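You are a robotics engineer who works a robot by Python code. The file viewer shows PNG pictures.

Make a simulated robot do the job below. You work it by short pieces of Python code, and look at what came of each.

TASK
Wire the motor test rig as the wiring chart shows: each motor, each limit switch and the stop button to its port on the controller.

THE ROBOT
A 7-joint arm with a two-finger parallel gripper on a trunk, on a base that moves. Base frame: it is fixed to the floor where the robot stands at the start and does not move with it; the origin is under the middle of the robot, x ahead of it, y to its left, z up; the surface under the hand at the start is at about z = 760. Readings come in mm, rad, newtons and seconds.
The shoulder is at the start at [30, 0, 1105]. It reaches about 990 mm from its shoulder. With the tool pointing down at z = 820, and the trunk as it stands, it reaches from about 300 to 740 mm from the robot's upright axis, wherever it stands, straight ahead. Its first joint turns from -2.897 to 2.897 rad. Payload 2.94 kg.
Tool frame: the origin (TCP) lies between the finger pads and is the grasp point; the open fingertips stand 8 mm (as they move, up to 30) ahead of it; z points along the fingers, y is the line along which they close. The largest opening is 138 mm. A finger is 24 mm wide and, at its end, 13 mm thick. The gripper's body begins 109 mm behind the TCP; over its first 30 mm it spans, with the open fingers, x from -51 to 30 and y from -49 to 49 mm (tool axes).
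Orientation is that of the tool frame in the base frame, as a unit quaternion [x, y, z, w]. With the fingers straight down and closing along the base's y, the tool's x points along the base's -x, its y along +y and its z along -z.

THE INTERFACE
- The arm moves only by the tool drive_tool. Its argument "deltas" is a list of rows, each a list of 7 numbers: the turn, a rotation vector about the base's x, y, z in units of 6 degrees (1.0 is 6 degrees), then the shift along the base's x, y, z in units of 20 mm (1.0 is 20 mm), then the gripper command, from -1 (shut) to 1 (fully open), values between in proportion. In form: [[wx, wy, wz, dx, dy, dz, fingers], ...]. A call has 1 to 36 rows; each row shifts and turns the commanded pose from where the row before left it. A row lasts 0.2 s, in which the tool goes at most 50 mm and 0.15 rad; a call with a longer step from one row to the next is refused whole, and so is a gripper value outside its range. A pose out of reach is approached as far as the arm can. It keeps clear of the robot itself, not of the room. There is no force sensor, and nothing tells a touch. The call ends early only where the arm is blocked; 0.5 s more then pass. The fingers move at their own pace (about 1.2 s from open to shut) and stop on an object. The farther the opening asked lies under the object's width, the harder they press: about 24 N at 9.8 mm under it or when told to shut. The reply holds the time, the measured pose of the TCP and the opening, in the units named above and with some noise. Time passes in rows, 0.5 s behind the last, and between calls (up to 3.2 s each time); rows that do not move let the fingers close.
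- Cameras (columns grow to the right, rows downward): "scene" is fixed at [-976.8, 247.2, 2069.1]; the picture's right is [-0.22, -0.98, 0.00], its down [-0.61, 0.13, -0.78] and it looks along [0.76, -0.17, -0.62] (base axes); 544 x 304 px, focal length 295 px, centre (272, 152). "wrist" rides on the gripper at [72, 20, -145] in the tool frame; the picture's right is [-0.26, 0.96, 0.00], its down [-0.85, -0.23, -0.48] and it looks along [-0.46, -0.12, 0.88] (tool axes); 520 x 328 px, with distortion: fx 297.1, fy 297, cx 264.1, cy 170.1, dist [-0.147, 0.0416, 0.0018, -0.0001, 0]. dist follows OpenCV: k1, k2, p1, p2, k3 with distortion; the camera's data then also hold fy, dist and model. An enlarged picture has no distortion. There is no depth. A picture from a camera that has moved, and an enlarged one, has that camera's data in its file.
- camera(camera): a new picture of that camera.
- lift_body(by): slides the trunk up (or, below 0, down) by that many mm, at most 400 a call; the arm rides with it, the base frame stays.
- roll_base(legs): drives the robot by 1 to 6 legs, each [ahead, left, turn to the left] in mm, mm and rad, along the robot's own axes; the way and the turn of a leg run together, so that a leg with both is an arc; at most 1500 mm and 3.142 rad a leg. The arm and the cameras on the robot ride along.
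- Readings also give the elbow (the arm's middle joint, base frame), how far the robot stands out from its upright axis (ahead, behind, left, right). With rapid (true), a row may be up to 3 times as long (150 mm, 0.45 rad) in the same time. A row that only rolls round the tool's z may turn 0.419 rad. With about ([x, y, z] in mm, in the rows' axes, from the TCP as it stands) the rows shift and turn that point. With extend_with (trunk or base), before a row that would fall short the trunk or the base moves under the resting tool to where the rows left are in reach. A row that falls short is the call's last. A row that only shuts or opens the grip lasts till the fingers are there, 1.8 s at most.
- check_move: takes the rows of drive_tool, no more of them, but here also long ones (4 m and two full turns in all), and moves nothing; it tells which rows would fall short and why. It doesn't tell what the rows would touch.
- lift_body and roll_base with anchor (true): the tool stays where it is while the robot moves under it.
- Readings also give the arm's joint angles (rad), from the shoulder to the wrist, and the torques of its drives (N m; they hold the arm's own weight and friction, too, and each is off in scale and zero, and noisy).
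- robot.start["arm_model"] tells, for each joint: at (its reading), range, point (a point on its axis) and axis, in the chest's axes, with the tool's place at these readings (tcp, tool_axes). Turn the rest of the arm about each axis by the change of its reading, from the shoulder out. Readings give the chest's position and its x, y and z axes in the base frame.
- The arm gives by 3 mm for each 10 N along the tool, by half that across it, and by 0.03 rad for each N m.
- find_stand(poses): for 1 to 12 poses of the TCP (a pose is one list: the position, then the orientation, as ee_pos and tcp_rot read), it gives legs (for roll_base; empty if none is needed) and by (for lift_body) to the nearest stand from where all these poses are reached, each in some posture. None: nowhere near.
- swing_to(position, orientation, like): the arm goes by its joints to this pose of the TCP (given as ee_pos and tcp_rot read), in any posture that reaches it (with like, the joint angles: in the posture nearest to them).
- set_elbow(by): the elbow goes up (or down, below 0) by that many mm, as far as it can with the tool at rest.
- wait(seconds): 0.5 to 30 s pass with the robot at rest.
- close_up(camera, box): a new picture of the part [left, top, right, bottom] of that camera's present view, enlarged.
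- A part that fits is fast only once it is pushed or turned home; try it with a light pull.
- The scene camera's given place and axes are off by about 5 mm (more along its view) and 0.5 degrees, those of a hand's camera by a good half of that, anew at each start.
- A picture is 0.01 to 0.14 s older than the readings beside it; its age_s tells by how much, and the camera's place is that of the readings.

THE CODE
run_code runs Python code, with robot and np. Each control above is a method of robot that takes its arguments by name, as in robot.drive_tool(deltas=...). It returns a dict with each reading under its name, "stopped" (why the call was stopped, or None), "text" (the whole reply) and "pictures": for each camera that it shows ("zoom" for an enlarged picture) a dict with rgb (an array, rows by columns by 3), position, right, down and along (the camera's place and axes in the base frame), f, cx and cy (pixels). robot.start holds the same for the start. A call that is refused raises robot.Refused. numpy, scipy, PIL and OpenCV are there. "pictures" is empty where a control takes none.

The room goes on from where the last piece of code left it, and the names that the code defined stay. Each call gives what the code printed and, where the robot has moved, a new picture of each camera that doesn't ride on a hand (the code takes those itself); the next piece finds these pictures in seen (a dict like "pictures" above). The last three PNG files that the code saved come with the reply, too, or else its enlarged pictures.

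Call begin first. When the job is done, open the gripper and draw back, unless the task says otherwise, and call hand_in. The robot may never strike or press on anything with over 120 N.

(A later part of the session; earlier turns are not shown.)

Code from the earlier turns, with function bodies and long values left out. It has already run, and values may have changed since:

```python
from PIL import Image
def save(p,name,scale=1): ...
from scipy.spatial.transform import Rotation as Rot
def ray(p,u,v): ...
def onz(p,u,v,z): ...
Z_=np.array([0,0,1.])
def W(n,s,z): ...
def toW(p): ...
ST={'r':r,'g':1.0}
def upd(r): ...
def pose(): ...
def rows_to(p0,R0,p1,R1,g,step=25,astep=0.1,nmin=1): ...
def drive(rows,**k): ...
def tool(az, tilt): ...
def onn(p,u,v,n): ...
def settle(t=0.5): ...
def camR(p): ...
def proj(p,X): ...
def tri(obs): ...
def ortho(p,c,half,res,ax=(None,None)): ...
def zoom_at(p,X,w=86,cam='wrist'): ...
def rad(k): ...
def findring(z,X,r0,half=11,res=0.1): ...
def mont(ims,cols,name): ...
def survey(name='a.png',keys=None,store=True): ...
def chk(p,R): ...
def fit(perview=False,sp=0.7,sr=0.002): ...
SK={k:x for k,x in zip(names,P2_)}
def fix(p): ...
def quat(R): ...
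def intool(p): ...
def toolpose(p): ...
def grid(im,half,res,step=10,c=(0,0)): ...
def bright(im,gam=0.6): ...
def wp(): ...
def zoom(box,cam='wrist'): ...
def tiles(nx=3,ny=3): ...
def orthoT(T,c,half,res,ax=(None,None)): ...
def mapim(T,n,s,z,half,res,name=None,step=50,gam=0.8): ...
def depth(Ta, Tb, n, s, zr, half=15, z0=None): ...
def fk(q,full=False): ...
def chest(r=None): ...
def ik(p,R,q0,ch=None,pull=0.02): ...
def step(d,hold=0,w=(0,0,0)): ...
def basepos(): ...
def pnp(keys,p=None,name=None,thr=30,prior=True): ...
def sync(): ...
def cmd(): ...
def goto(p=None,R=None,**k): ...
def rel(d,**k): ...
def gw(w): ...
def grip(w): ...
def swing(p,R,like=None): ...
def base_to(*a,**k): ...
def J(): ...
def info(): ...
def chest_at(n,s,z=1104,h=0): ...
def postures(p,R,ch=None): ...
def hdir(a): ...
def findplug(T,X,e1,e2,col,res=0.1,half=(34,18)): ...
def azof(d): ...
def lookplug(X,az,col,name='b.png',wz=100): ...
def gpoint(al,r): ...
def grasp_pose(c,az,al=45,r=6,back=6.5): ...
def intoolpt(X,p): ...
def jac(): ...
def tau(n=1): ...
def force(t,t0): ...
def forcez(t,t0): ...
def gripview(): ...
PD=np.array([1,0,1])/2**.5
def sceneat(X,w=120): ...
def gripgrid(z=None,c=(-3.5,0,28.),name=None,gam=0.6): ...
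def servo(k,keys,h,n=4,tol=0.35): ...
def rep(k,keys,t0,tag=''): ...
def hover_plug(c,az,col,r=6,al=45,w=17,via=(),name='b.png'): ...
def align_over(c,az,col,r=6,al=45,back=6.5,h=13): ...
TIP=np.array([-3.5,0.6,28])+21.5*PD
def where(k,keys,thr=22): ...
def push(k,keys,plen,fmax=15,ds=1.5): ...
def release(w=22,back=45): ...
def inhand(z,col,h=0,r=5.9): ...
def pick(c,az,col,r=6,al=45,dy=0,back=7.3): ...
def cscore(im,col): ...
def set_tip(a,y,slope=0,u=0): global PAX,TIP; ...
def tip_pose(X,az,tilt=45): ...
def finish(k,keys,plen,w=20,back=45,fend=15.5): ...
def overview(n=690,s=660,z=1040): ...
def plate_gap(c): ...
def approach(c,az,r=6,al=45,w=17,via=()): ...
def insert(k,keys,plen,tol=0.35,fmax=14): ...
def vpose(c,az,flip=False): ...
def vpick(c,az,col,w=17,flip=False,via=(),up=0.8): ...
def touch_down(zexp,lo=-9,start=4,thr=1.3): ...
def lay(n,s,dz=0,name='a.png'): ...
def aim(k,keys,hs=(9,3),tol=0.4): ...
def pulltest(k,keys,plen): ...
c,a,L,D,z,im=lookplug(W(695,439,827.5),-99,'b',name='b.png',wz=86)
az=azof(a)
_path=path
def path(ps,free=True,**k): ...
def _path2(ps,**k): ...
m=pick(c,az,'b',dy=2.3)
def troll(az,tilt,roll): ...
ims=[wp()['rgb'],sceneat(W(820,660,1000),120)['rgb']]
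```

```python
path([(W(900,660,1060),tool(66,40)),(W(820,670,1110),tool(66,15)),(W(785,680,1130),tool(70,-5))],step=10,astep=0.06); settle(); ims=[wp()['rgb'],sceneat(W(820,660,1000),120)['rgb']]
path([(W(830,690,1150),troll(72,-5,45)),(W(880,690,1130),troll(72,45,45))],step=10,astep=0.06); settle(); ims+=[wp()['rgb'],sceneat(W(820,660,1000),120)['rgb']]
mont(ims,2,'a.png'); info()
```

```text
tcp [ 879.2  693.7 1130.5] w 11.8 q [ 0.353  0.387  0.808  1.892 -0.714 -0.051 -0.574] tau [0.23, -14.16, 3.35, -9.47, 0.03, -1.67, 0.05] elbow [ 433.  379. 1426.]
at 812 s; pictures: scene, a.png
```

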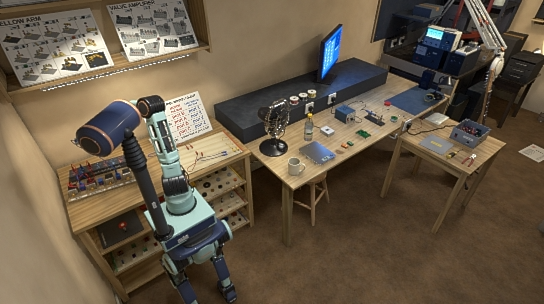

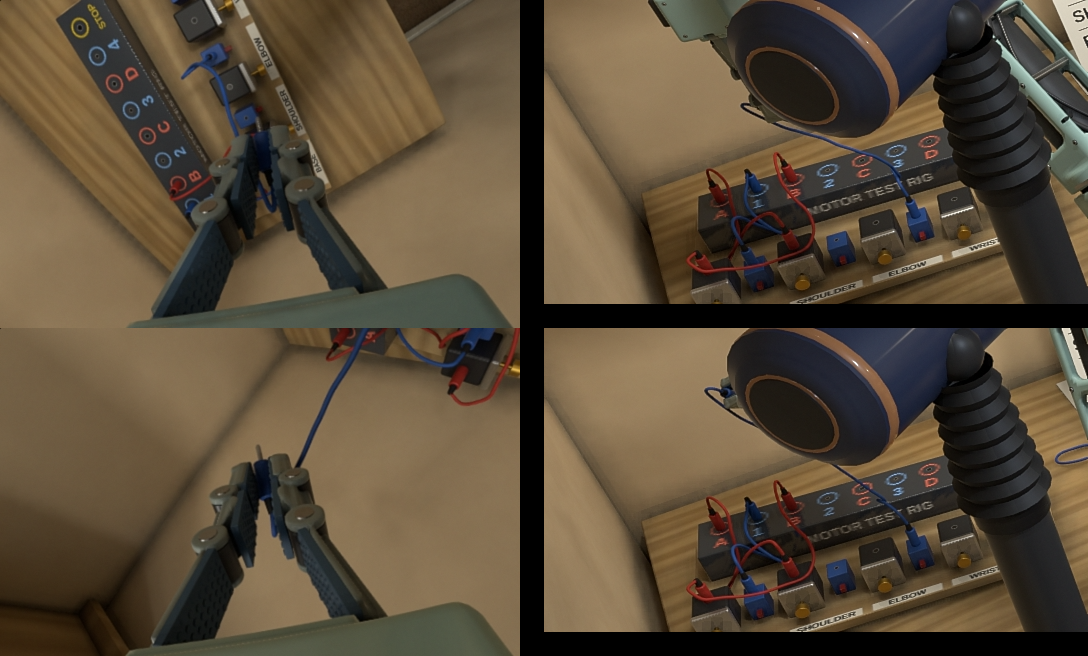

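```python
path([(W(915,680,1020),troll(70,45,35)),tip_pose(SK['2']+Z_*60,66),tip_pose(SK['2']+Z_*25,66)],step=10,astep=0.06); settle(); info()
save(wp(),'a.png',2); gripgrid(name='b.png'); save(sceneat(W(880,650,930),90),'c.png',2)
```

```text
tcp [958.7 651.1 949. ] w 11.8 q [ 0.476  1.225  1.164  1.255 -0.527  0.681 -0.799] tau [0.64, -21.86, 9.33, -4.73, 0.62, -0.95, 0.03] elbow [ 596.  287. 1213.]
at 818 s; pictures: scene, a.png, b.png, c.png
```

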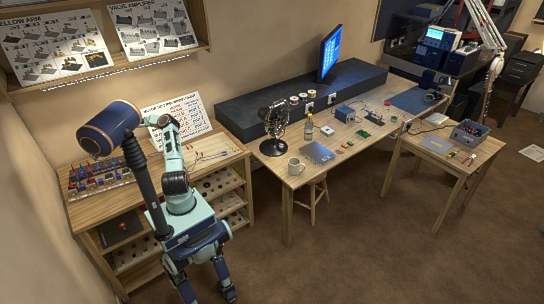

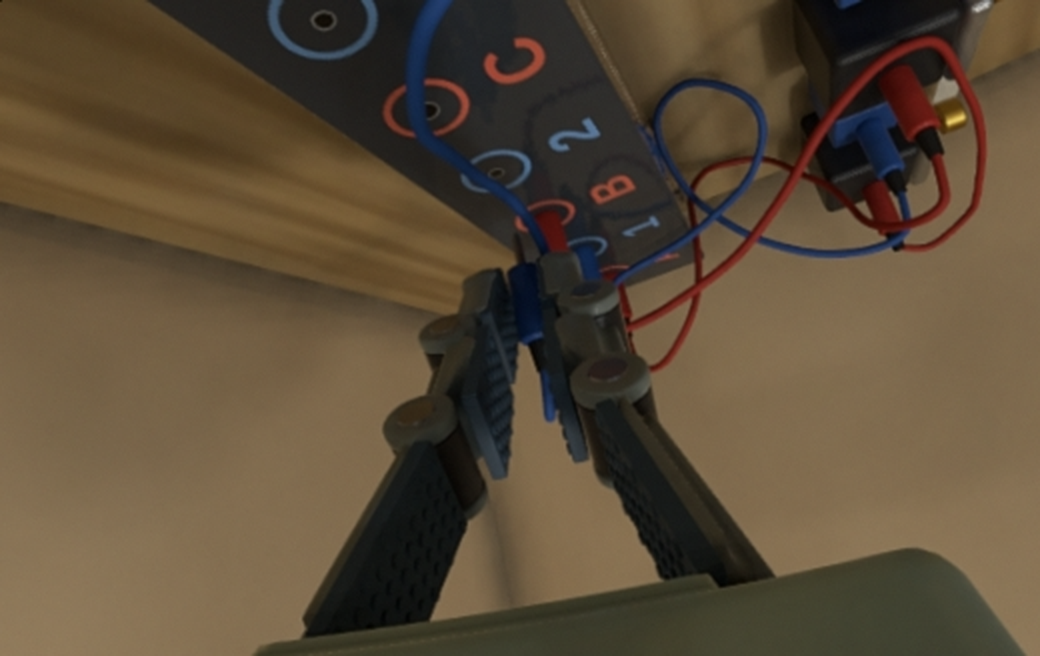

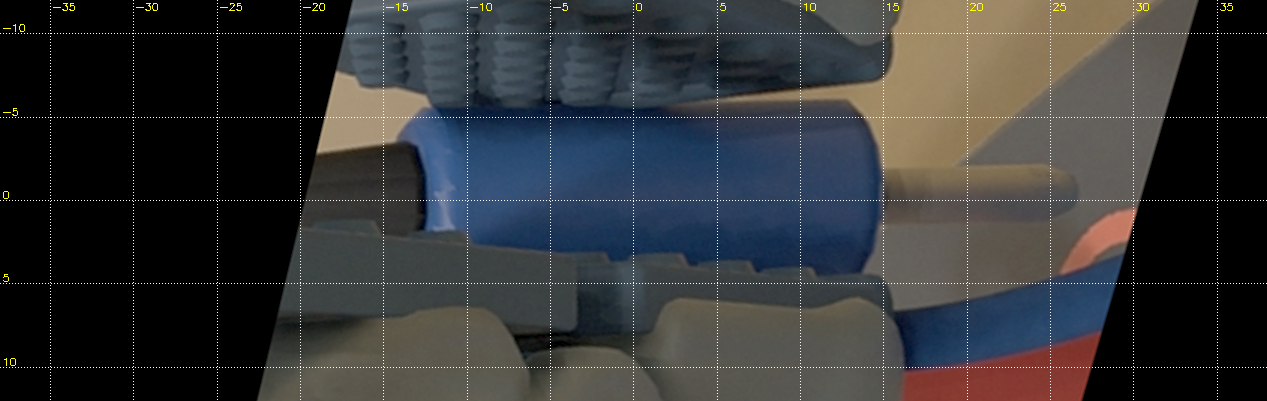

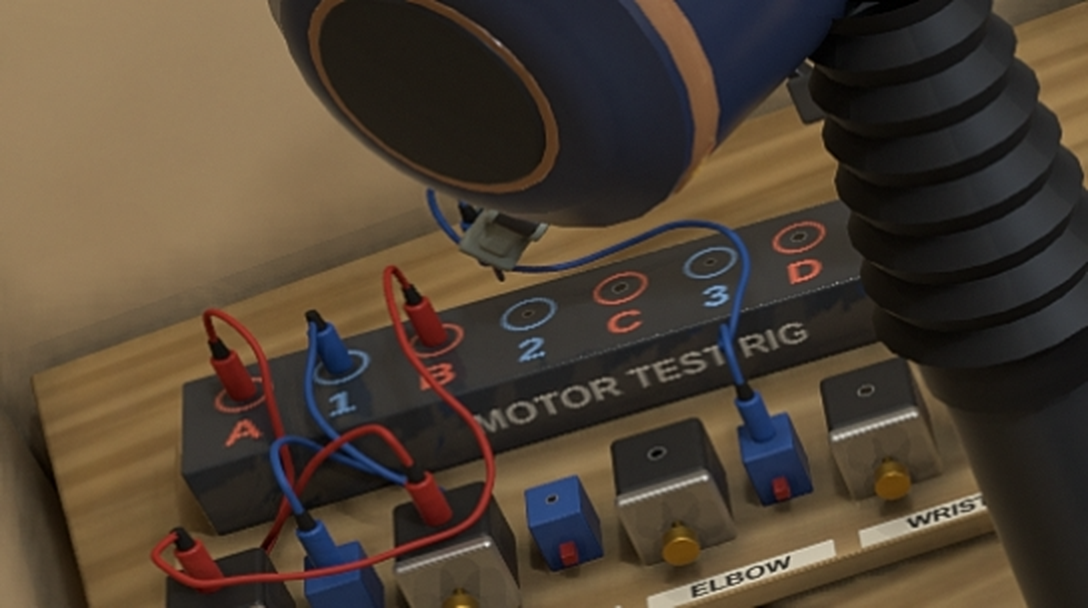

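```python
set_tip(26.35,-0.5,-0.02)
KS=['2','C','3','D','sS','mE']
d,e,Rt=where('2',KS); print(toW(d),e)
rel(-(d-Z_*9),step=5); d,e,Rt=where('2',KS); print(toW(d),e)
rel(-(d-Z_*4)*0.8,step=5); d,e,Rt=where('2',KS); print(toW(d),e)
save(wp(),'a.png',2); save(sceneat(W(920,650,900),60),'c.png',2)
```

```text
[ 0.1731  3.2354 23.8431] {'2': 0.03, 'C': 0.03}
[0.2906 1.114  9.2981] {'2': 0.0, '3': 0.0}
[-0.144   0.4492  5.0586] {'2': 0.02, 'C': 0.03, '3': 0.01}
at 820 s; pictures: scene, a.png, c.png
```

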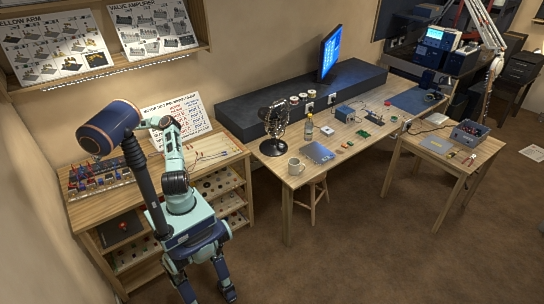

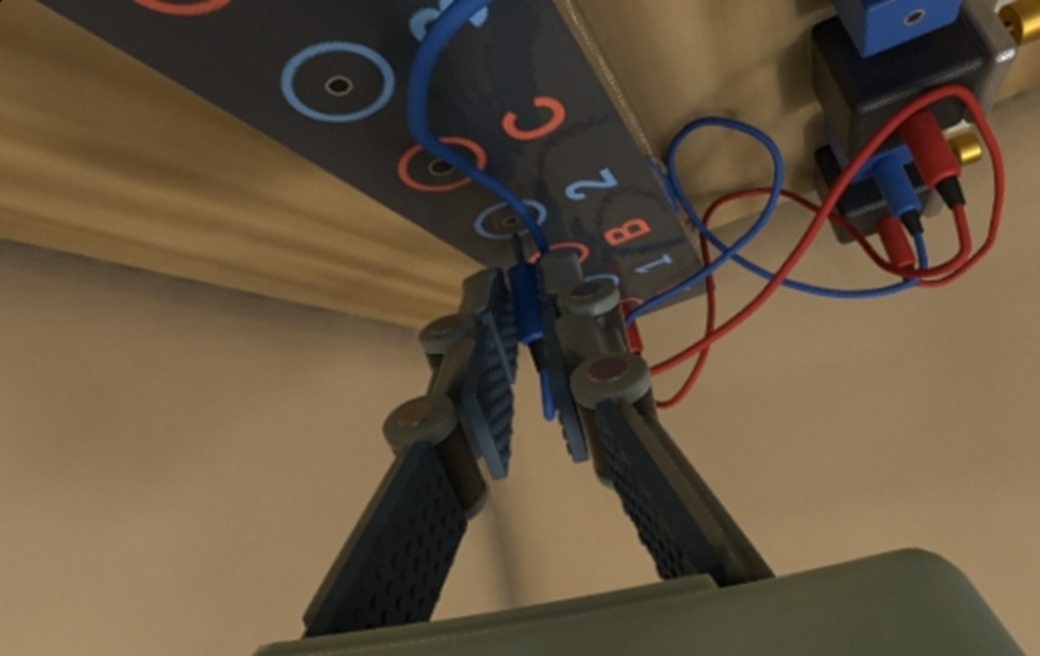

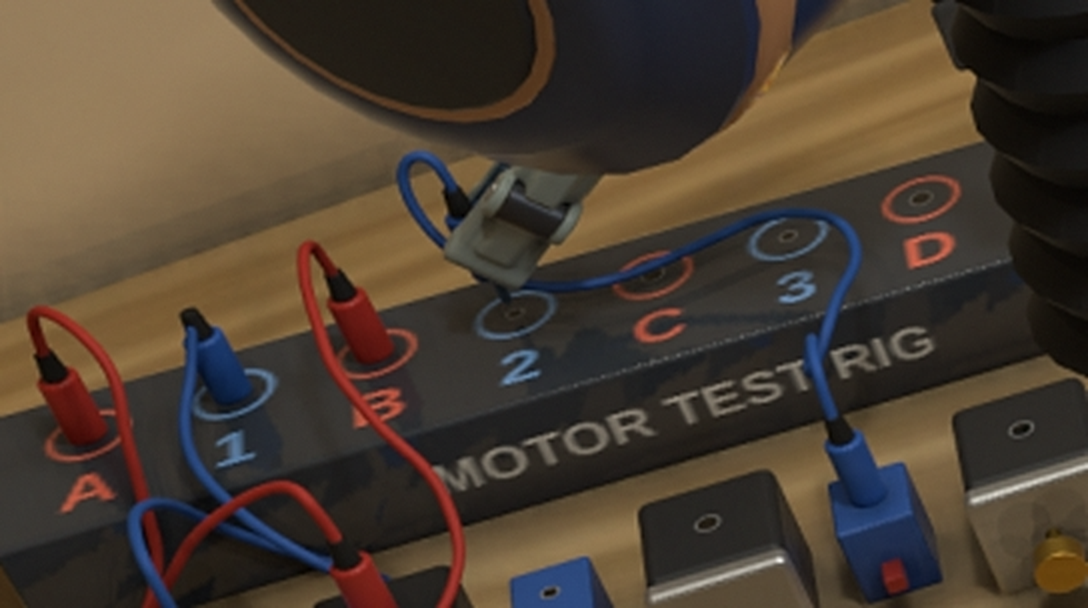

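```python
def regrip_push(k,keys,plen,up=3.0,w=16):
    global TIP
    kn=[x for x in keys if x!=k]; t0=ST['t0']
    d0=where(k,kn)[0]
    for i in range(12):
        rel([0,0,2.0],free=False); fz=forcez(tau(1),t0)
        if fz<1.5: break
    d0,_,_=rep(k,kn,t0); grip(w); d,_,_=rep(k,kn,t0); tgt=np.array([0,0,d0[2]+up])
    for i in range(3):
        err=d-tgt
        if np.linalg.norm(err)<0.7: break
        rel(-0.8*err,free=False); d,_,_=rep(k,kn,t0)
    print('regrip',grip(0)); dA,_,_=rep(k,kn,t0); g2=gripgrid()
    TIP=TIP+PD*(dA[2]-d0[2])
    for i in range(25):
        rel([0,0,-1.5],free=False); d,fz,f=rep(k,kn,t0)
        if fz>13.5 and d[2]<-plen+0.6 or fz>16.5: break
    mont([g2,gripgrid()],1,'b.png'); return d[2]<-plen+0.6
def push(k,keys,plen,fmax=15,ds=1.5,stop_at=None):
    kn=[x for x in keys if x!=k]; t0=tau(2); ims=[]; ST['t0']=t0; d=np.array([0,0,3.]); ok=False; log=[]
    for i in range(60):
        lat=np.zeros(3)
        if i and d[2]>0.6: lat[:2]=-0.6*d[:2]
        elif i and d[2]<-2.5: lat[:2]=np.clip(0.15*f[:2],-.5,.5)*(np.abs(f[:2])>2)
        rel(lat-Z_*(1.0 if d[2]>-1 else ds),free=False); t=tau(1); f=force(t,t0); fz=forcez(t,t0); d,e,Rt=where(k,kn)
        w=toW(d); log.append('(%.1f %.1f %.1f|%.0fN %d)'%(w[0],w[1],w[2],fz,len(e)))
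        if d[2]>-1.0 and fz>5: print('MISS?'); break
        if stop_at is not None and d[2]<-stop_at: break
        if d[2]<-plen+0.5 and fz>fmax-2: ok=True; break
        if fz>fmax+2 or d[2]<-plen-1.2: print('limit'); ok=d[2]<-plen+0.5; break
    print(' '.join(log)); return ok
aim('2',KS,hs=(3,),tol=0.35); ok=push('2',KS,14,fmax=14,stop_at=7.5); gripgrid(name='a.png'); save(wp(),'c.png',2)
```

```text
start [-0.14  0.45  5.06] {'2': 0.02, 'C': 0.03, '3': 0.01}
  h 3 [ 0.89 -1.16  3.61] 3 True 0.11
  h 3 [ 0.17 -0.47  2.79] 2 False 0.01
  h 3 [-0.06  0.86  2.62] 3 True 0.01
  h 3 [-0.27  0.01  2.85] 3 True 0.03
(-0.3 -0.2 3.0|0N 2) (-0.2 -0.1 1.3|-0N 3) (-0.2 -0.2 0.3|-0N 3) (-0.2 -0.2 -0.8|-0N 3) (-0.2 -0.1 -1.4|-0N 3) (0.2 0.1 -2.4|0N 3) (0.2 -0.0 -3.2|3N 3) (0.1 -0.1 -4.2|5N 3) (0.2 0.1 -6.1|3N 3) (0.1 0.0 -7.3|6N 3) (0.3 0.3 -8.1|7N 3)
at 828 s; pictures: scene, a.png, c.png
```

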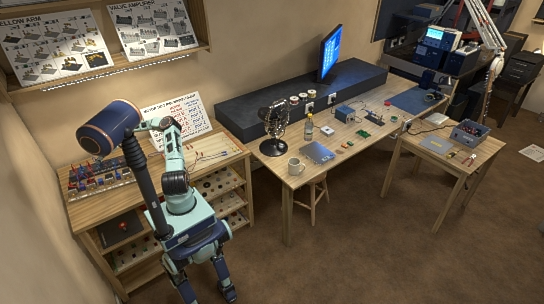

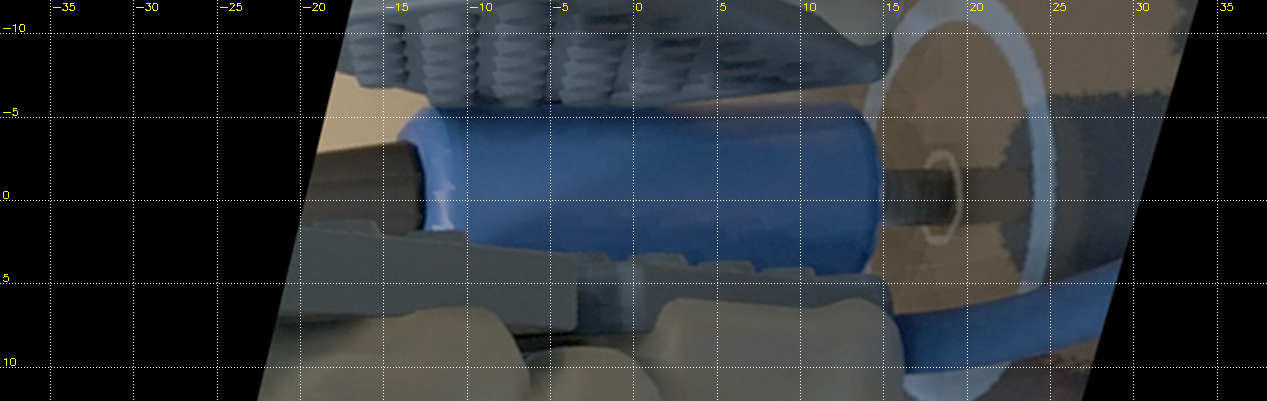

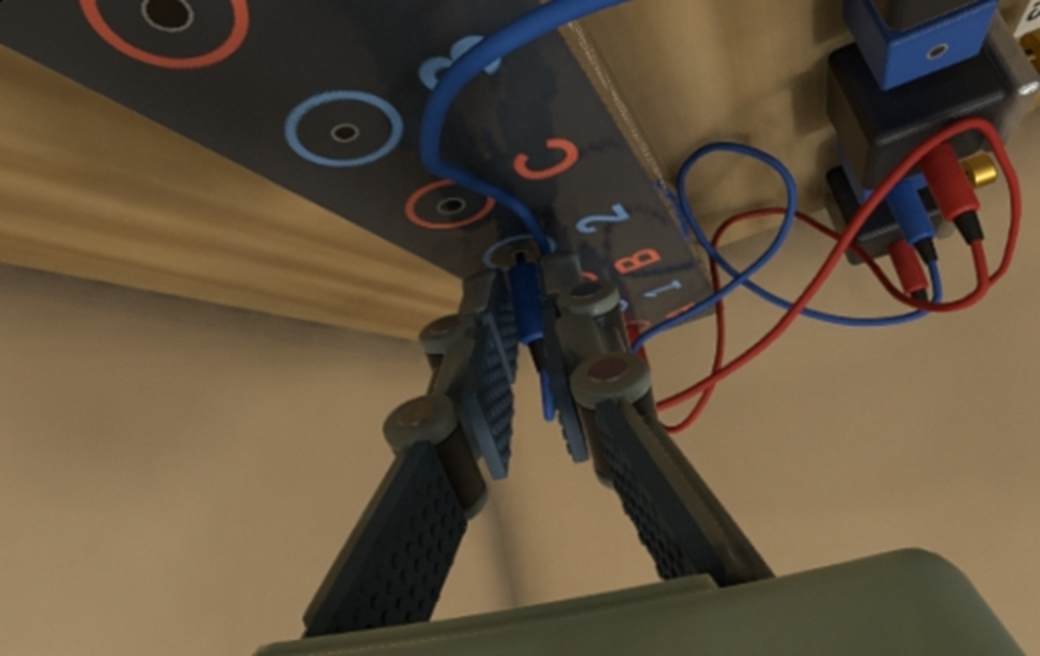

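```python
KN=['C','3','D','sS']
for i in range(10):
    rel([0,0,-1.3],free=False); d,fz,f=rep('2',KN,ST['t0'])
    if d[2]<-11.3 or fz>15: break
ok=regrip_push('2',KS,14,up=2.8); print(ok); save(wp(),'c.png',2)
```

```text
cmd -11.4 [ 0.17  0.04 -8.13] F [-0.5 -2.3  7.6] Fz 6.1
 cmd -12.7 [ 0.34  0.2  -8.53] F [ 0.1 -1.1  8.5] Fz 8.0
 cmd -14.0 [ 0.37  0.21 -8.93] F [-0.3 -1.6  9.8] Fz 8.8
 cmd -15.3 [ 0.6   0.56 -9.39] F [-0.2 -1.2 11. ] Fz 10.3
 cmd -16.6 [ 0.6   0.55 -9.67] F [-1.  -2.1 11.7] Fz 10.0
 cmd -17.9 [  0.87   0.83 -10.  ] F [-0.3 -0.9 12.5] Fz 11.8
 cmd -19.2 [  0.8    0.83 -12.1 ] F [-0.  -0.7 11. ] Fz 10.6
 cmd -11.2 [  0.22   0.12 -12.71] F [ 2.6 -0.8 -0.6] Fz 1.0
 cmd -11.2 [ -0.62   0.91 -12.37] F [ 0.1 -0.1  0.3] Fz 0.4
 cmd -9.2 [  0.19   0.11 -11.53] F [ 0.4  0.1 -0. ] Fz 0.3
 cmd -7.9 [  0.33   0.5  -10.32] F [ 0.6  0.1 -0.6] Fz -0.1
 cmd -7.6 [-0.22 -0.61 -8.8 ] F [-0.1 -0.3  0.4] Fz 0.1
regrip 11.7
 cmd -7.6 [-0.26 -0.4  -8.69] F [-0.5 -0.5  0.6] Fz -0.1
 cmd -13.1 [ -0.36  -0.32 -12.78] F [-0.7 -0.7  3.2] Fz 2.3
 cmd -14.6 [ -0.37  -0.39 -12.79] F [-0.8 -0.6  5.1] Fz 4.2
 cmd -16.1 [ -0.37  -0.71 -12.45] F [-0.8 -0.5  6.6] Fz 5.8
 cmd -17.6 [ -0.3   -0.51 -12.41] F [-0.8 -0.3  7.9] Fz 7.2
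 cmd -19.1 [  0.48  -0.27 -13.32] F [-1.9 -0.7  9.6] Fz 7.9
 cmd -20.6 [  0.65  -0.28 -13.31] F [-1.3 -0.2 10.9] Fz 9.8
 cmd -22.1 [  0.57  -0.39 -13.9 ] F [-0.8 -0.1 11.4] Fz 10.8
 cmd -23.6 [  0.6   -0.29 -14.02] F [-1.2 -0.3 13.4] Fz 12.4
 cmd -25.1 [  0.7   -0.03 -13.99] F [-0.2  0.9 16.2] Fz 16.4
True
at 838 s; pictures: scene, b.png, c.png
```

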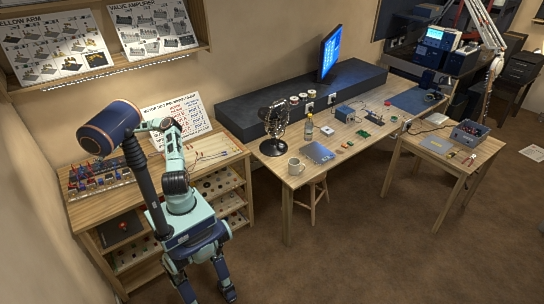

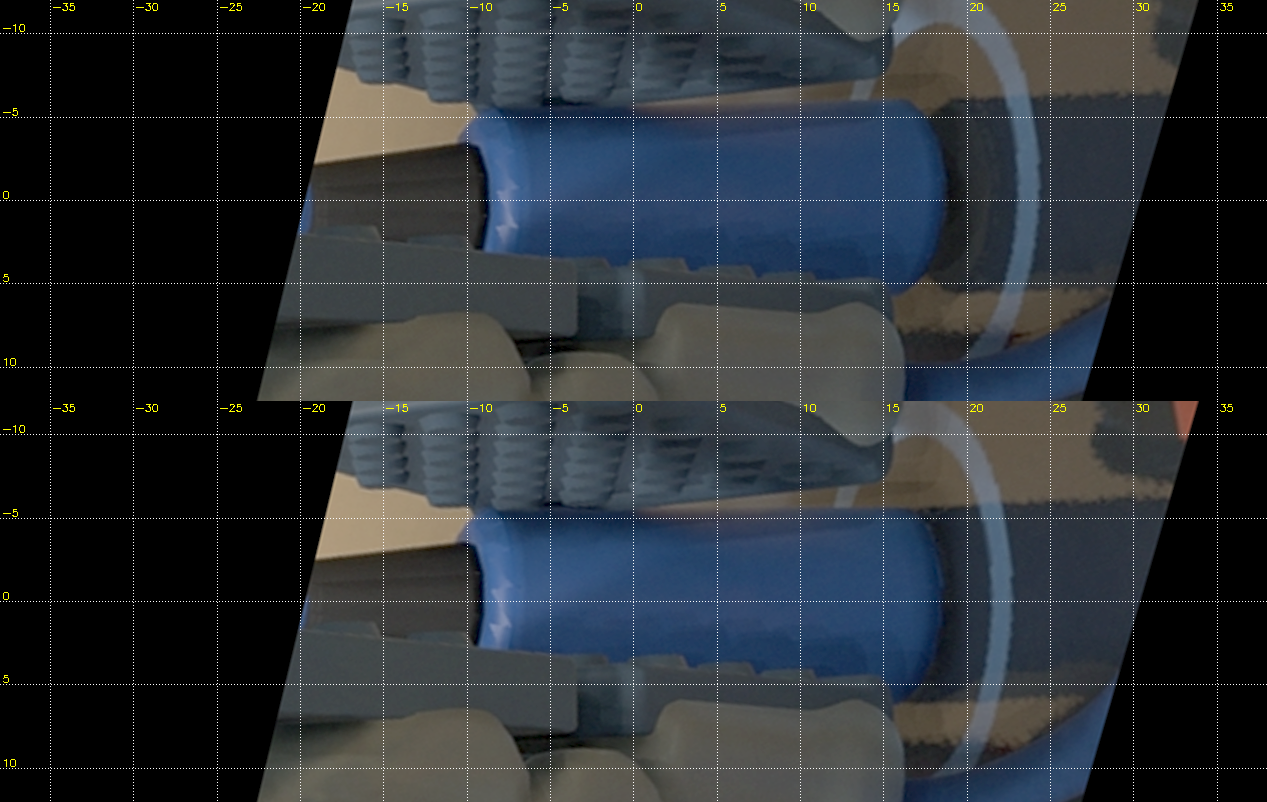

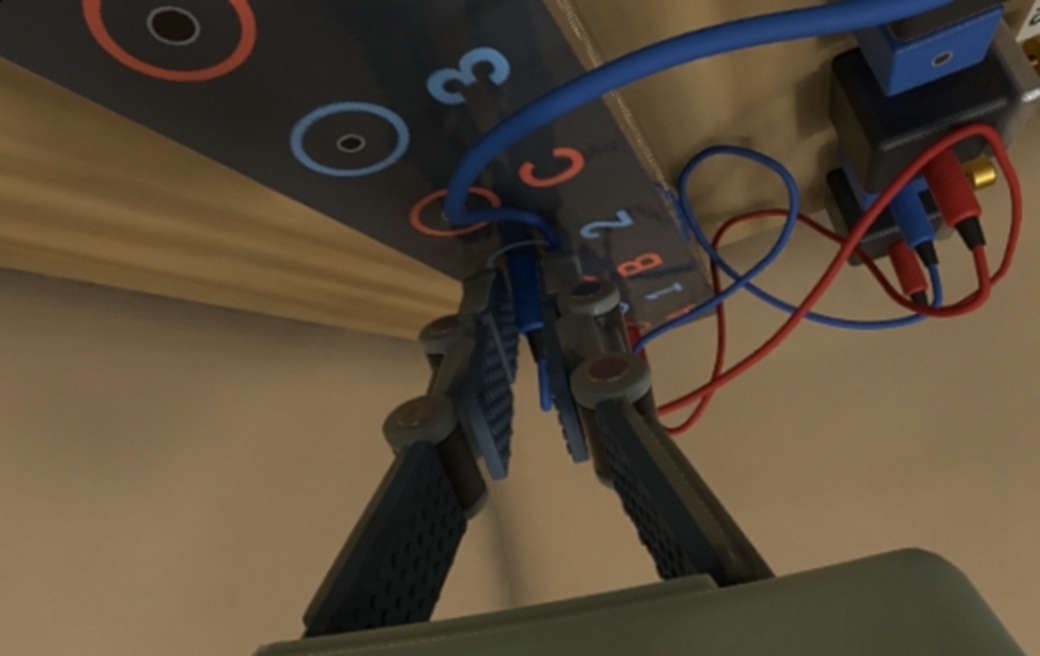

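```python
im=finish('2',KS,14,w=18,fend=14.5); Image.fromarray(im).save('a.png')
path([(W(860,560,1080),tool(45,25)),(W(790,620,1060),tool(0,0))],g=gw(138)); settle(); T=tiles(2,2); mapim(T,900,620,900,(200,130),0.35,'b.png'); save(sceneat(W(900,620,900),70),'c.png',2); info()
```

```text
pull -5.1 N: depth -13.99 -> -14.81
 rest 2.0
tcp [ 790.4  624.2 1059. ] w 137.7 q [ 0.096  0.639  0.763  1.323 -0.44   1.342  0.688] tau [0.53, -18.32, 4.1, -8.24, 0.03, -0.05, 0.04] elbow [ 510.  412. 1377.]
at 850 s; pictures: scene, a.png, b.png, c.png
```

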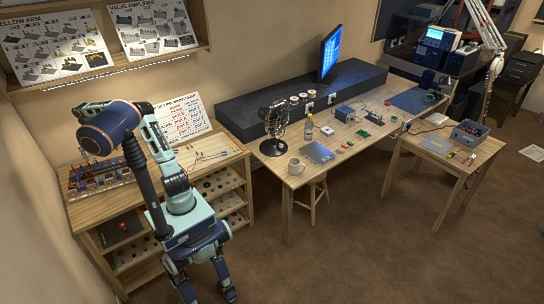

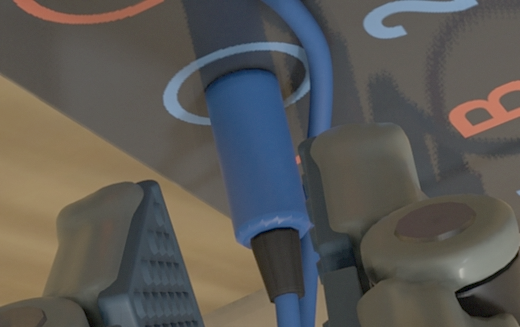

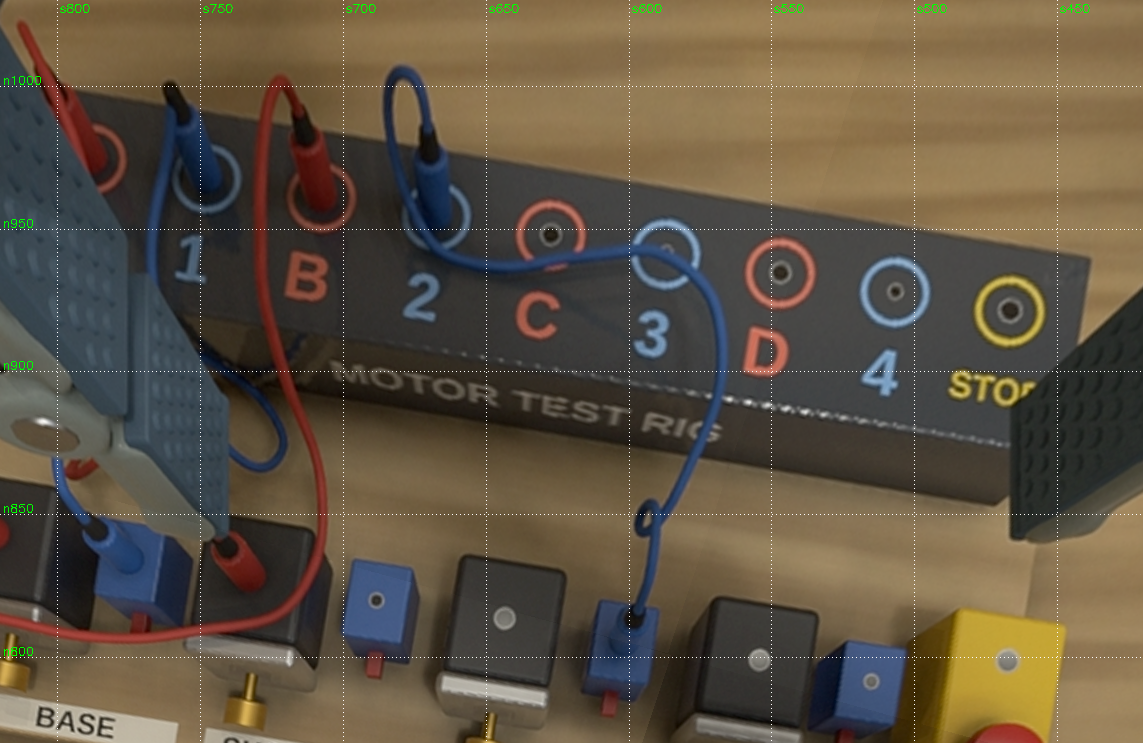

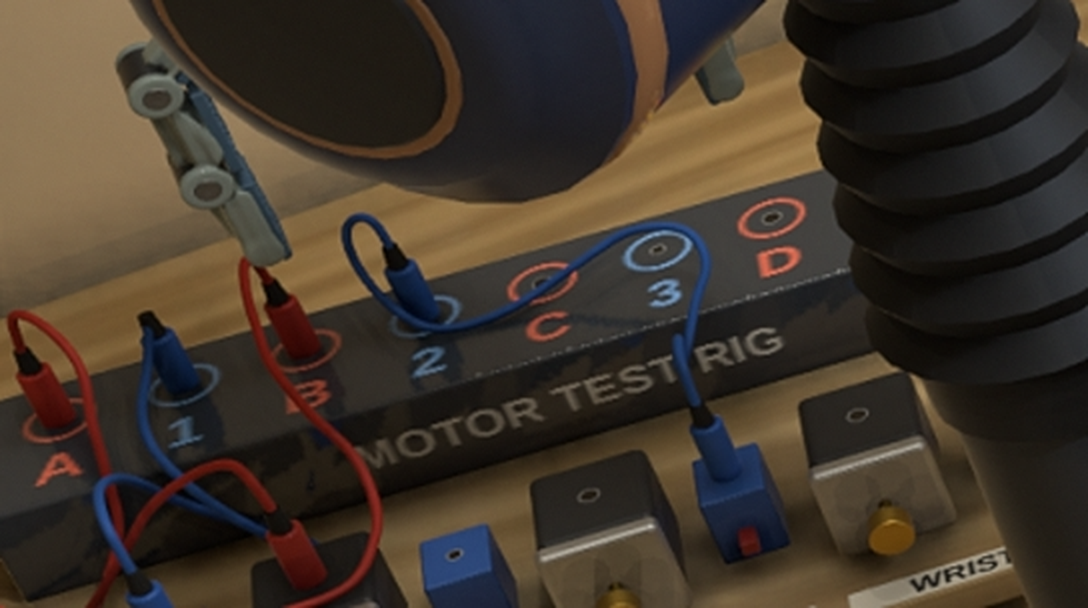

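```python
path([(W(700,400,1060),tool(-20,0)),(W(690,160,1010),tool(-60,-5))]); r=upd(robot.set_elbow(by=60)); settle(); sync(); info()
T=tiles(2,2); mapim(T,720,100,836,(200,160),0.33,'c.png')
c,a,L,D,z,im=lookplug(W(757,115,835.5),-10,'r',name='b.png',wz=86); az=azof(a)
for q in postures(*grasp_pose(c,az)): print(q.round(2))
```

```text
tcp [ 689.7  163.2 1008.3] w 137.7 q [ 0.909  0.459  0.44   1.649 -0.159  1.148  0.642] tau [0.57, -16.44, 2.25, -7.94, 0.11, 0.12, 0.04] elbow [ 403.  273. 1416.]
plug [758.3 114.5 835.5] az -9.8 L 27.5 D 12.10
[ 0.78  0.63  0.01  2.21 -0.82 -0.55 -2.84]
[ 0.71  0.64 -0.07  2.21  2.3   0.58  0.36]
[ 1.18  0.69  0.46  2.21 -0.53 -0.38  2.99]
at 855 s; pictures: scene, c.png, b.png
```

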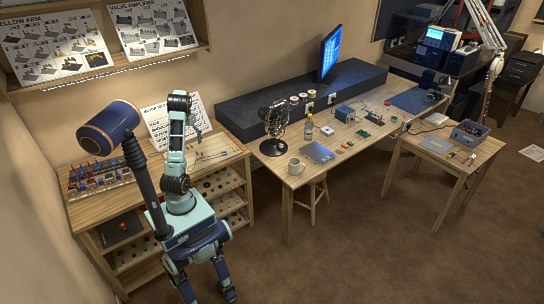

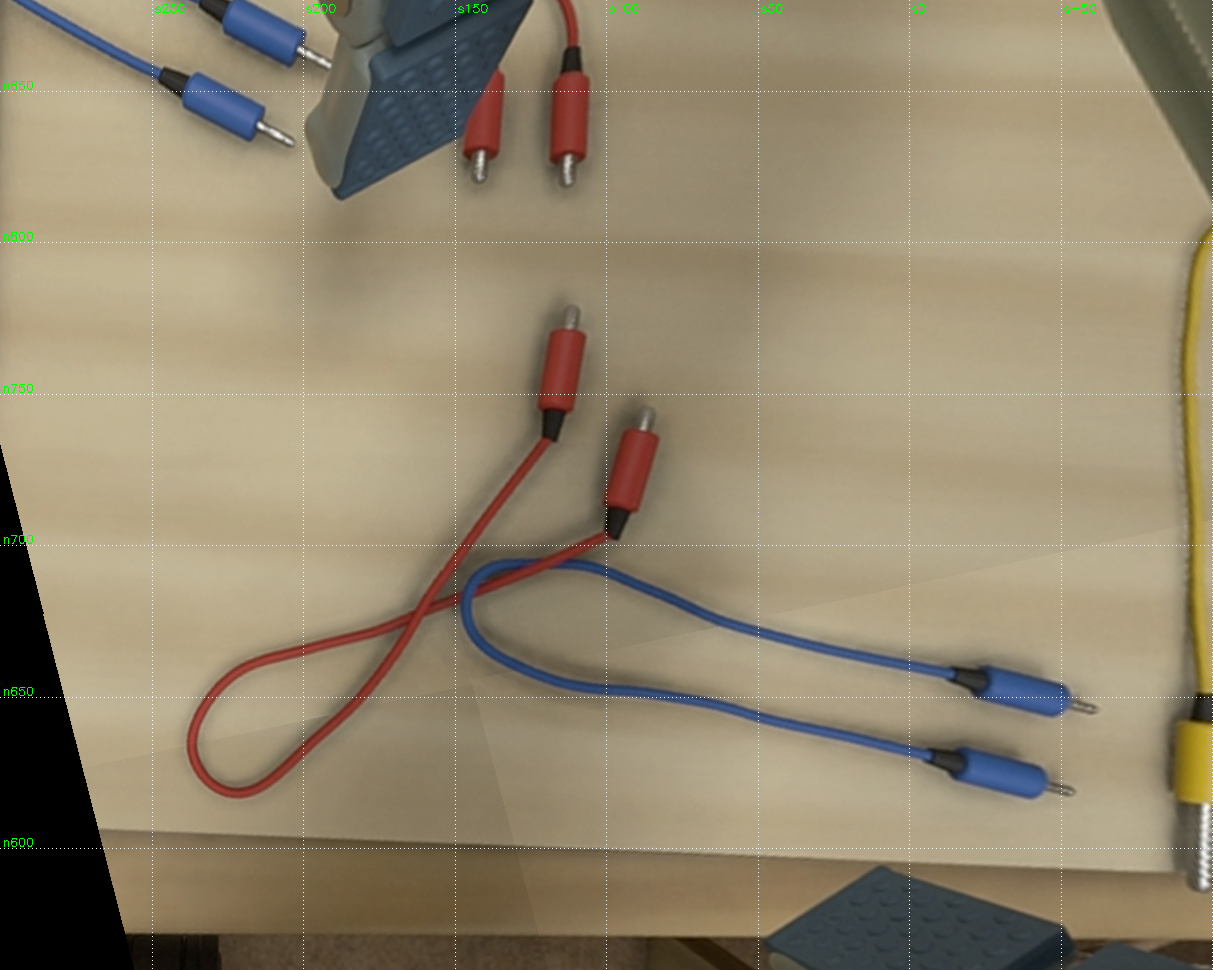

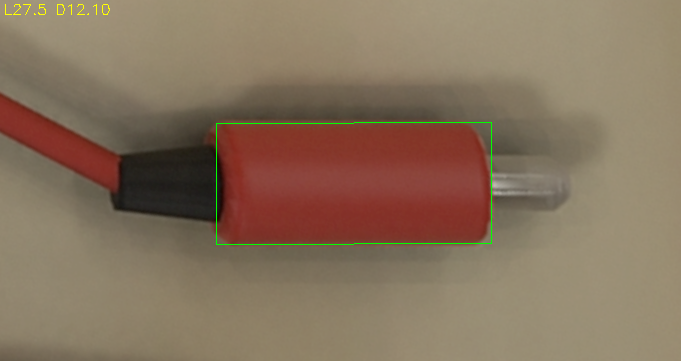

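```python
approach(c,az,w=18,via=[(W(710,140,1000),tool(-130,-5)),(W(730,120,980),tool(-185,-15))]); info(); m=pick(c,az,'r'); info()
```

```text
tcp [735.8 118.6 929.8] w 16.9 q [ 1.67   0.75   1.073  2.229  0.698 -0.215  1.649] tau [1.11, -12.56, 6.66, -5.1, -0.29, -0.27, 0.09] elbow [ 285.  145. 1357.]
 over {'apex': np.float64(14.38), 'rear': np.float64(-13.88), 'y': np.float64(1.24), 'slope': np.float64(0.006)}
 touch at -3.5 [-0.6, -0.6, -0.3, -0.7, -0.7, -0.7, -0.5, -0.1, 0.7, 0.2, 1.3]
 down {'apex': np.float64(15.28), 'rear': np.float64(-13.04), 'y': np.float64(0.65), 'slope': np.float64(0.021)}
 held 12.0 {'apex': np.float64(15.58), 'rear': np.float64(-12.38), 'y': np.float64(0.35), 'slope': np.float64(0.035)}
tcp [741.1 118.  881. ] w 12.0 q [ 1.642  0.941  1.044  2.217  0.588 -0.342  1.628] tau [0.69, -14.02, 7.54, -3.81, -0.47, -0.14, 0.02] elbow [ 289.  105. 1297.]
at 876 s; pictures: scene, a.png
```

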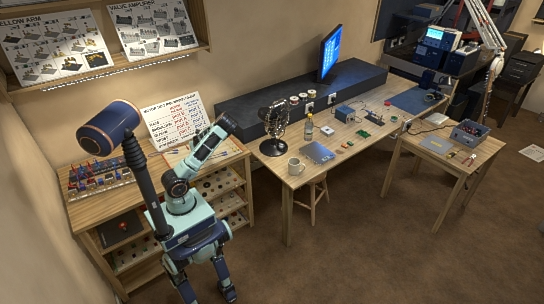

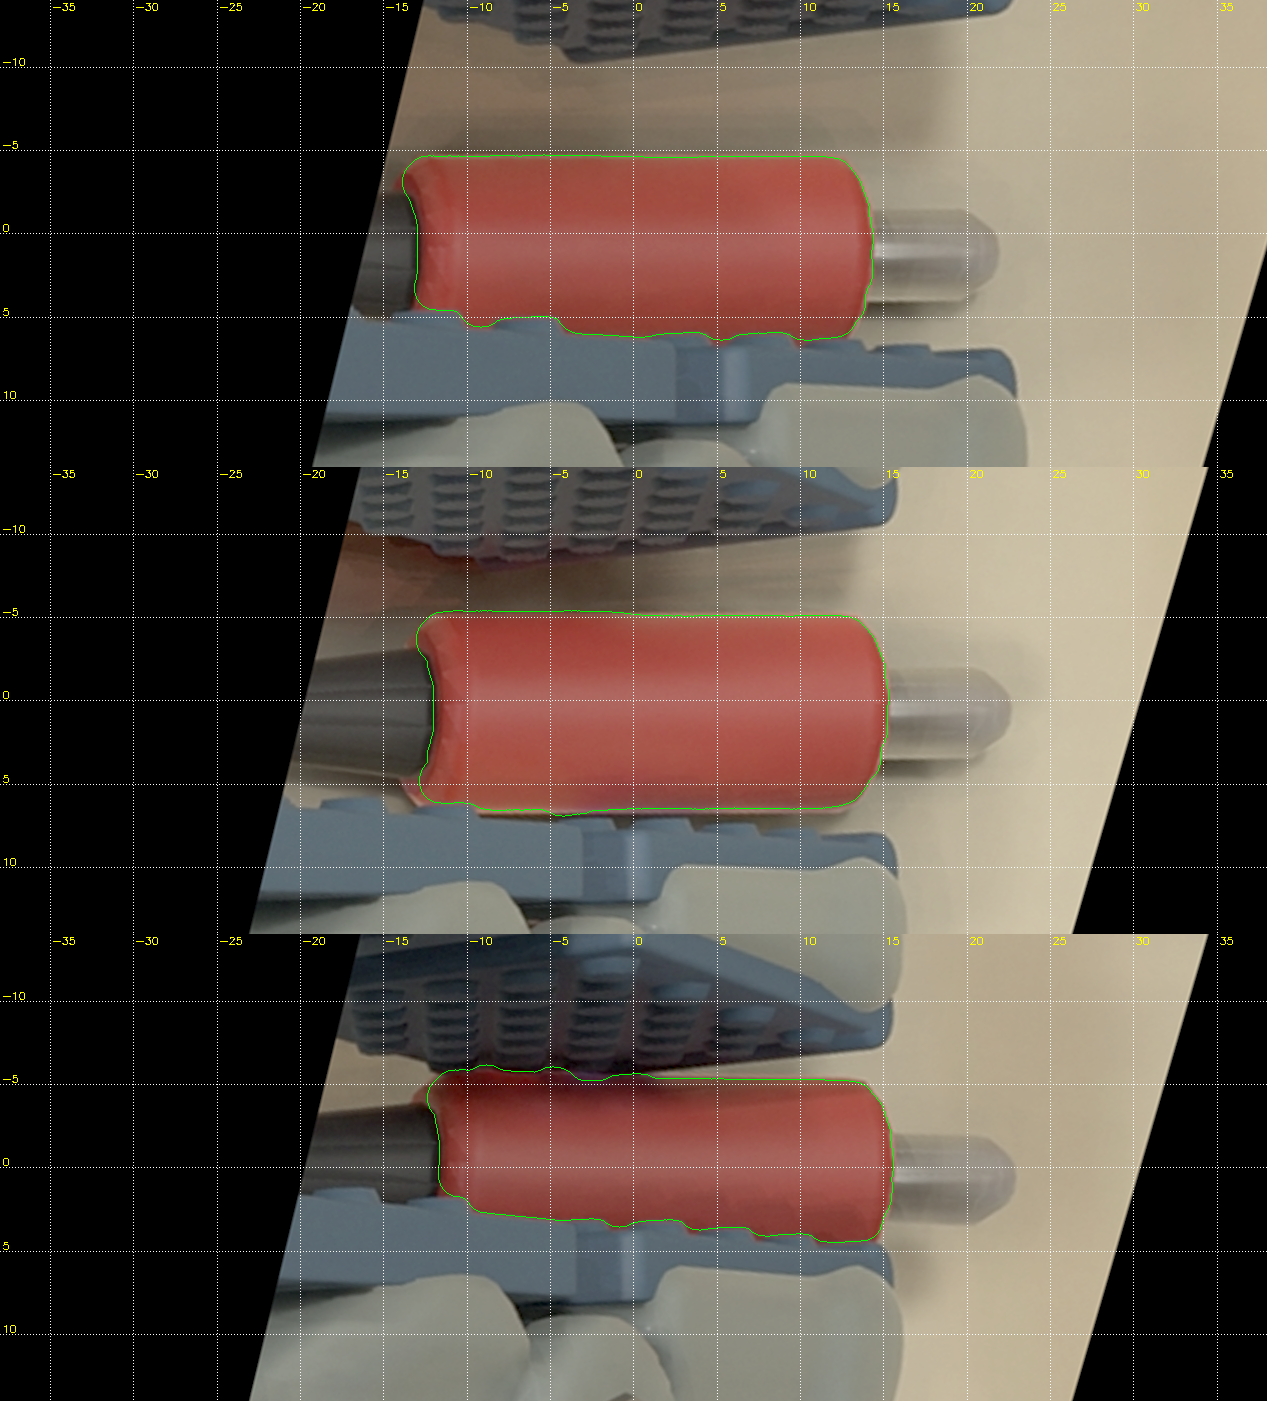

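```python
set_tip(22.3,0.7,0.012); ims=[]
goto(W(720,140,1000),tool(-190,-35),step=10); info()
goto(W(710,150,1120),tool(-180,-10),step=10,astep=0.05); settle(); ims.append(sceneat(W(680,100,880),80)['rgb']); info()
for z_ in (1190,1235,1280):
    goto(W(705,150,z_),tool(-170,-5),step=6); settle(); ims.append(sceneat(W(680,100,880),80)['rgb'])
mont(ims,2,'a.png'); info()
```

```text
tcp [ 722.5  140.1 1000.6] w 12.0 q [1.07  0.229 0.4   2.149 0.688 0.304 2.025] tau [1.07, -12.35, 1.8, -7.61, 0.31, -0.57, 0.0] elbow [ 344.  319. 1450.]
tcp [ 712.4  151.7 1120.8] w 12.0 q [0.761 0.246 0.187 1.588 0.052 1.159 2.567] tau [0.61, -15.15, 0.91, -8.87, 0.21, -0.38, 0.01] elbow [ 368.  332. 1445.]
tcp [ 707.   149.9 1279.3] w 12.0 q [ 0.738  0.349  0.232  0.977 -0.023  1.747  2.464] tau [0.71, -16.28, 0.99, -8.41, 0.09, -0.21, 0.06] elbow [ 396.  311. 1429.]
at 892 s; pictures: scene, a.png
```

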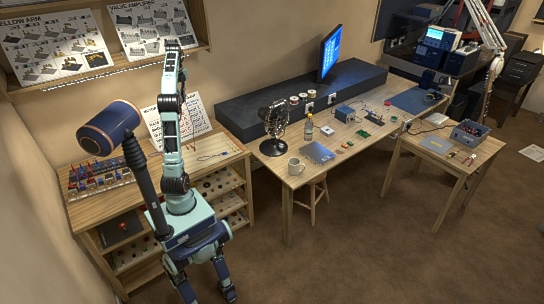

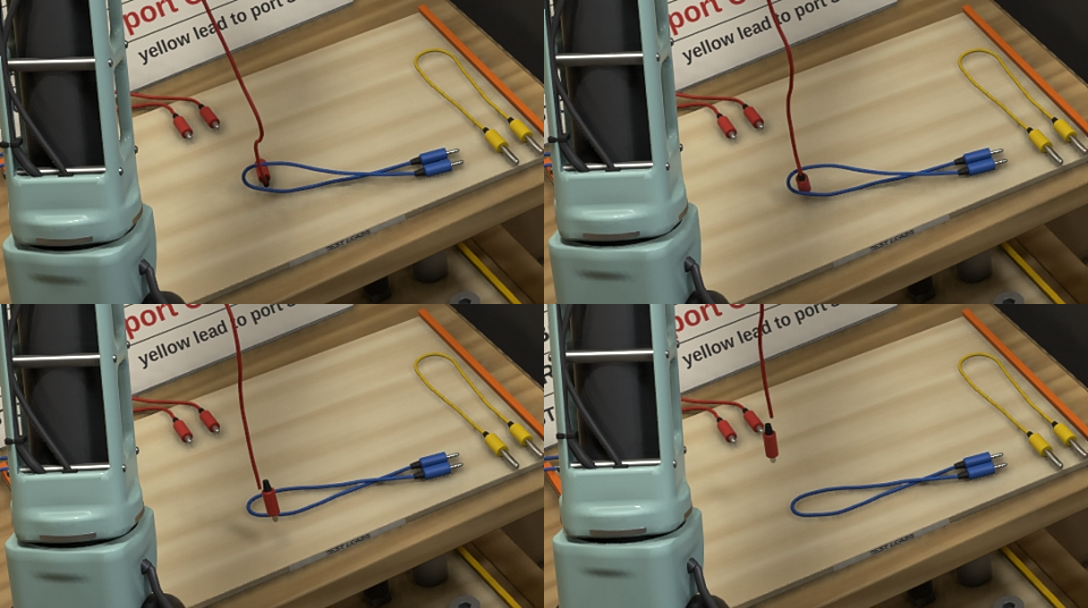

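```python
settle(1); z=zoom([186,133,210,157],'scene'); z=sceneat(W(670,150,905),30); save(z,'a.png',2)
path([(W(680,250,1280),tool(-100,-5)),(W(640,380,1280),tool(-20,-10))],step=12,astep=0.07); settle(2); save(sceneat(W(680,380,920),50),'b.png',2); save(wp(),'c.png',2); info()
```

```text
tcp [ 640.3  379.6 1277.4] w 12.0 q [ 0.71   0.138  0.677  1.306 -0.028  1.894  0.339] tau [0.62, -10.44, 1.41, -8.19, 0.12, 0.29, 0.03] elbow [ 346.  375. 1457.]
at 908 s; pictures: scene, a.png, b.png, c.png
```

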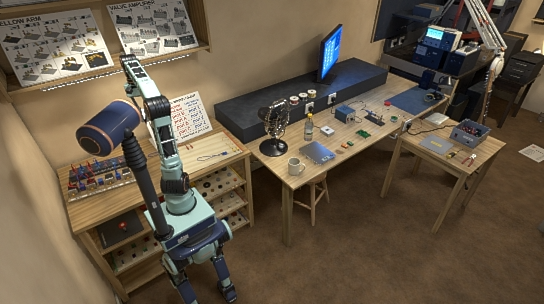

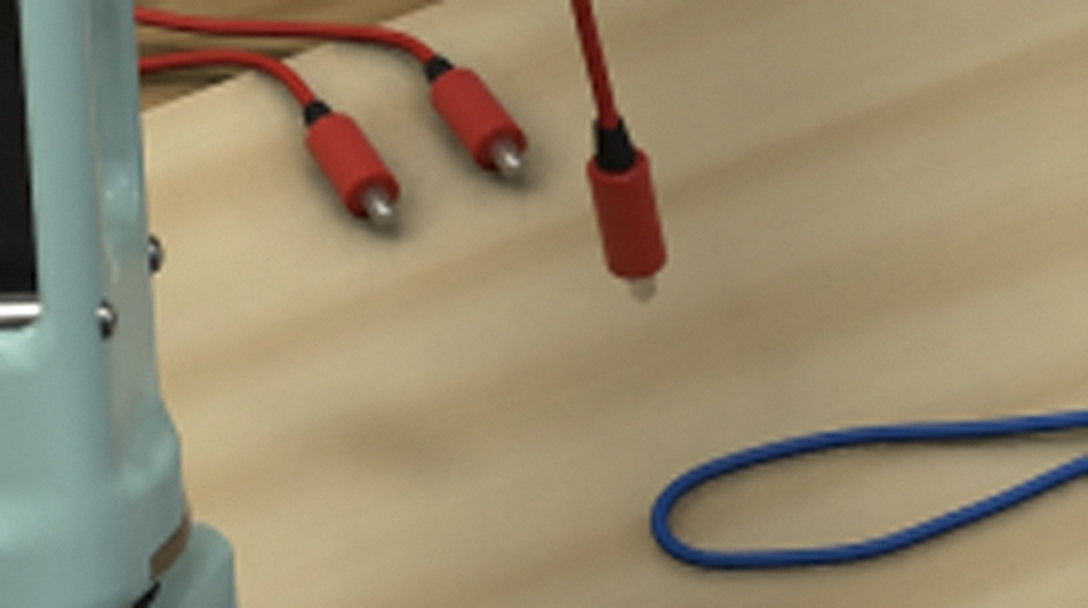

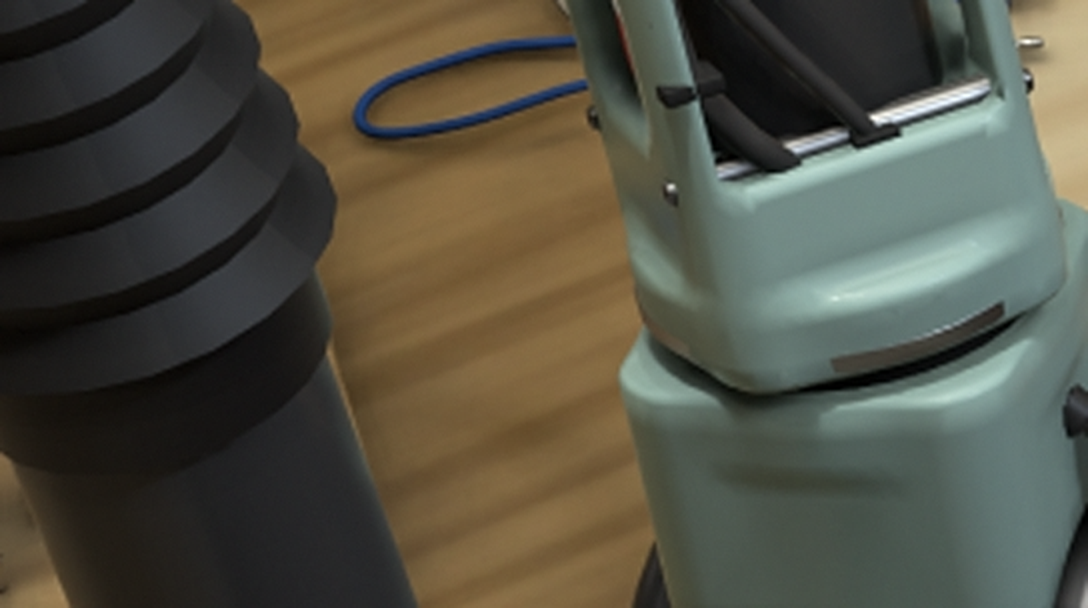

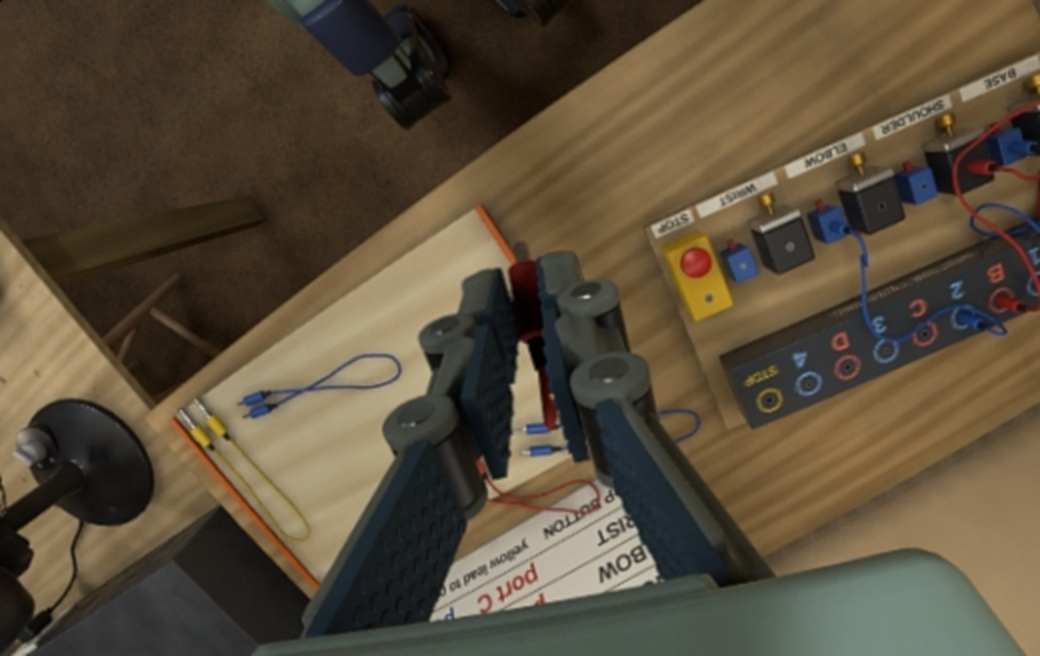

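```python
r=upd(robot.set_elbow(by=30)); lay(622,388,name='c.png')
path([(W(680,540,1030),tool(-20,12)),(W(740,552,995),tool(-15,35)),tip_pose(SK['mW']+Z_*45,-9),tip_pose(SK['mW']+Z_*25,-9)],step=10,astep=0.06); settle(); info()
save(wp(),'a.png',2); gripgrid(name='b.png');
```

```text
tcp [783.  555.4 945.5] w 12.0 q [-0.031  0.421  0.51   2.251 -1.862  0.648  2.299] tau [0.59, -14.49, 1.73, -6.33, -0.53, 0.84, 0.02] elbow [ 448.  433. 1419.]
at 927 s; pictures: scene, c.png, a.png, b.png
```

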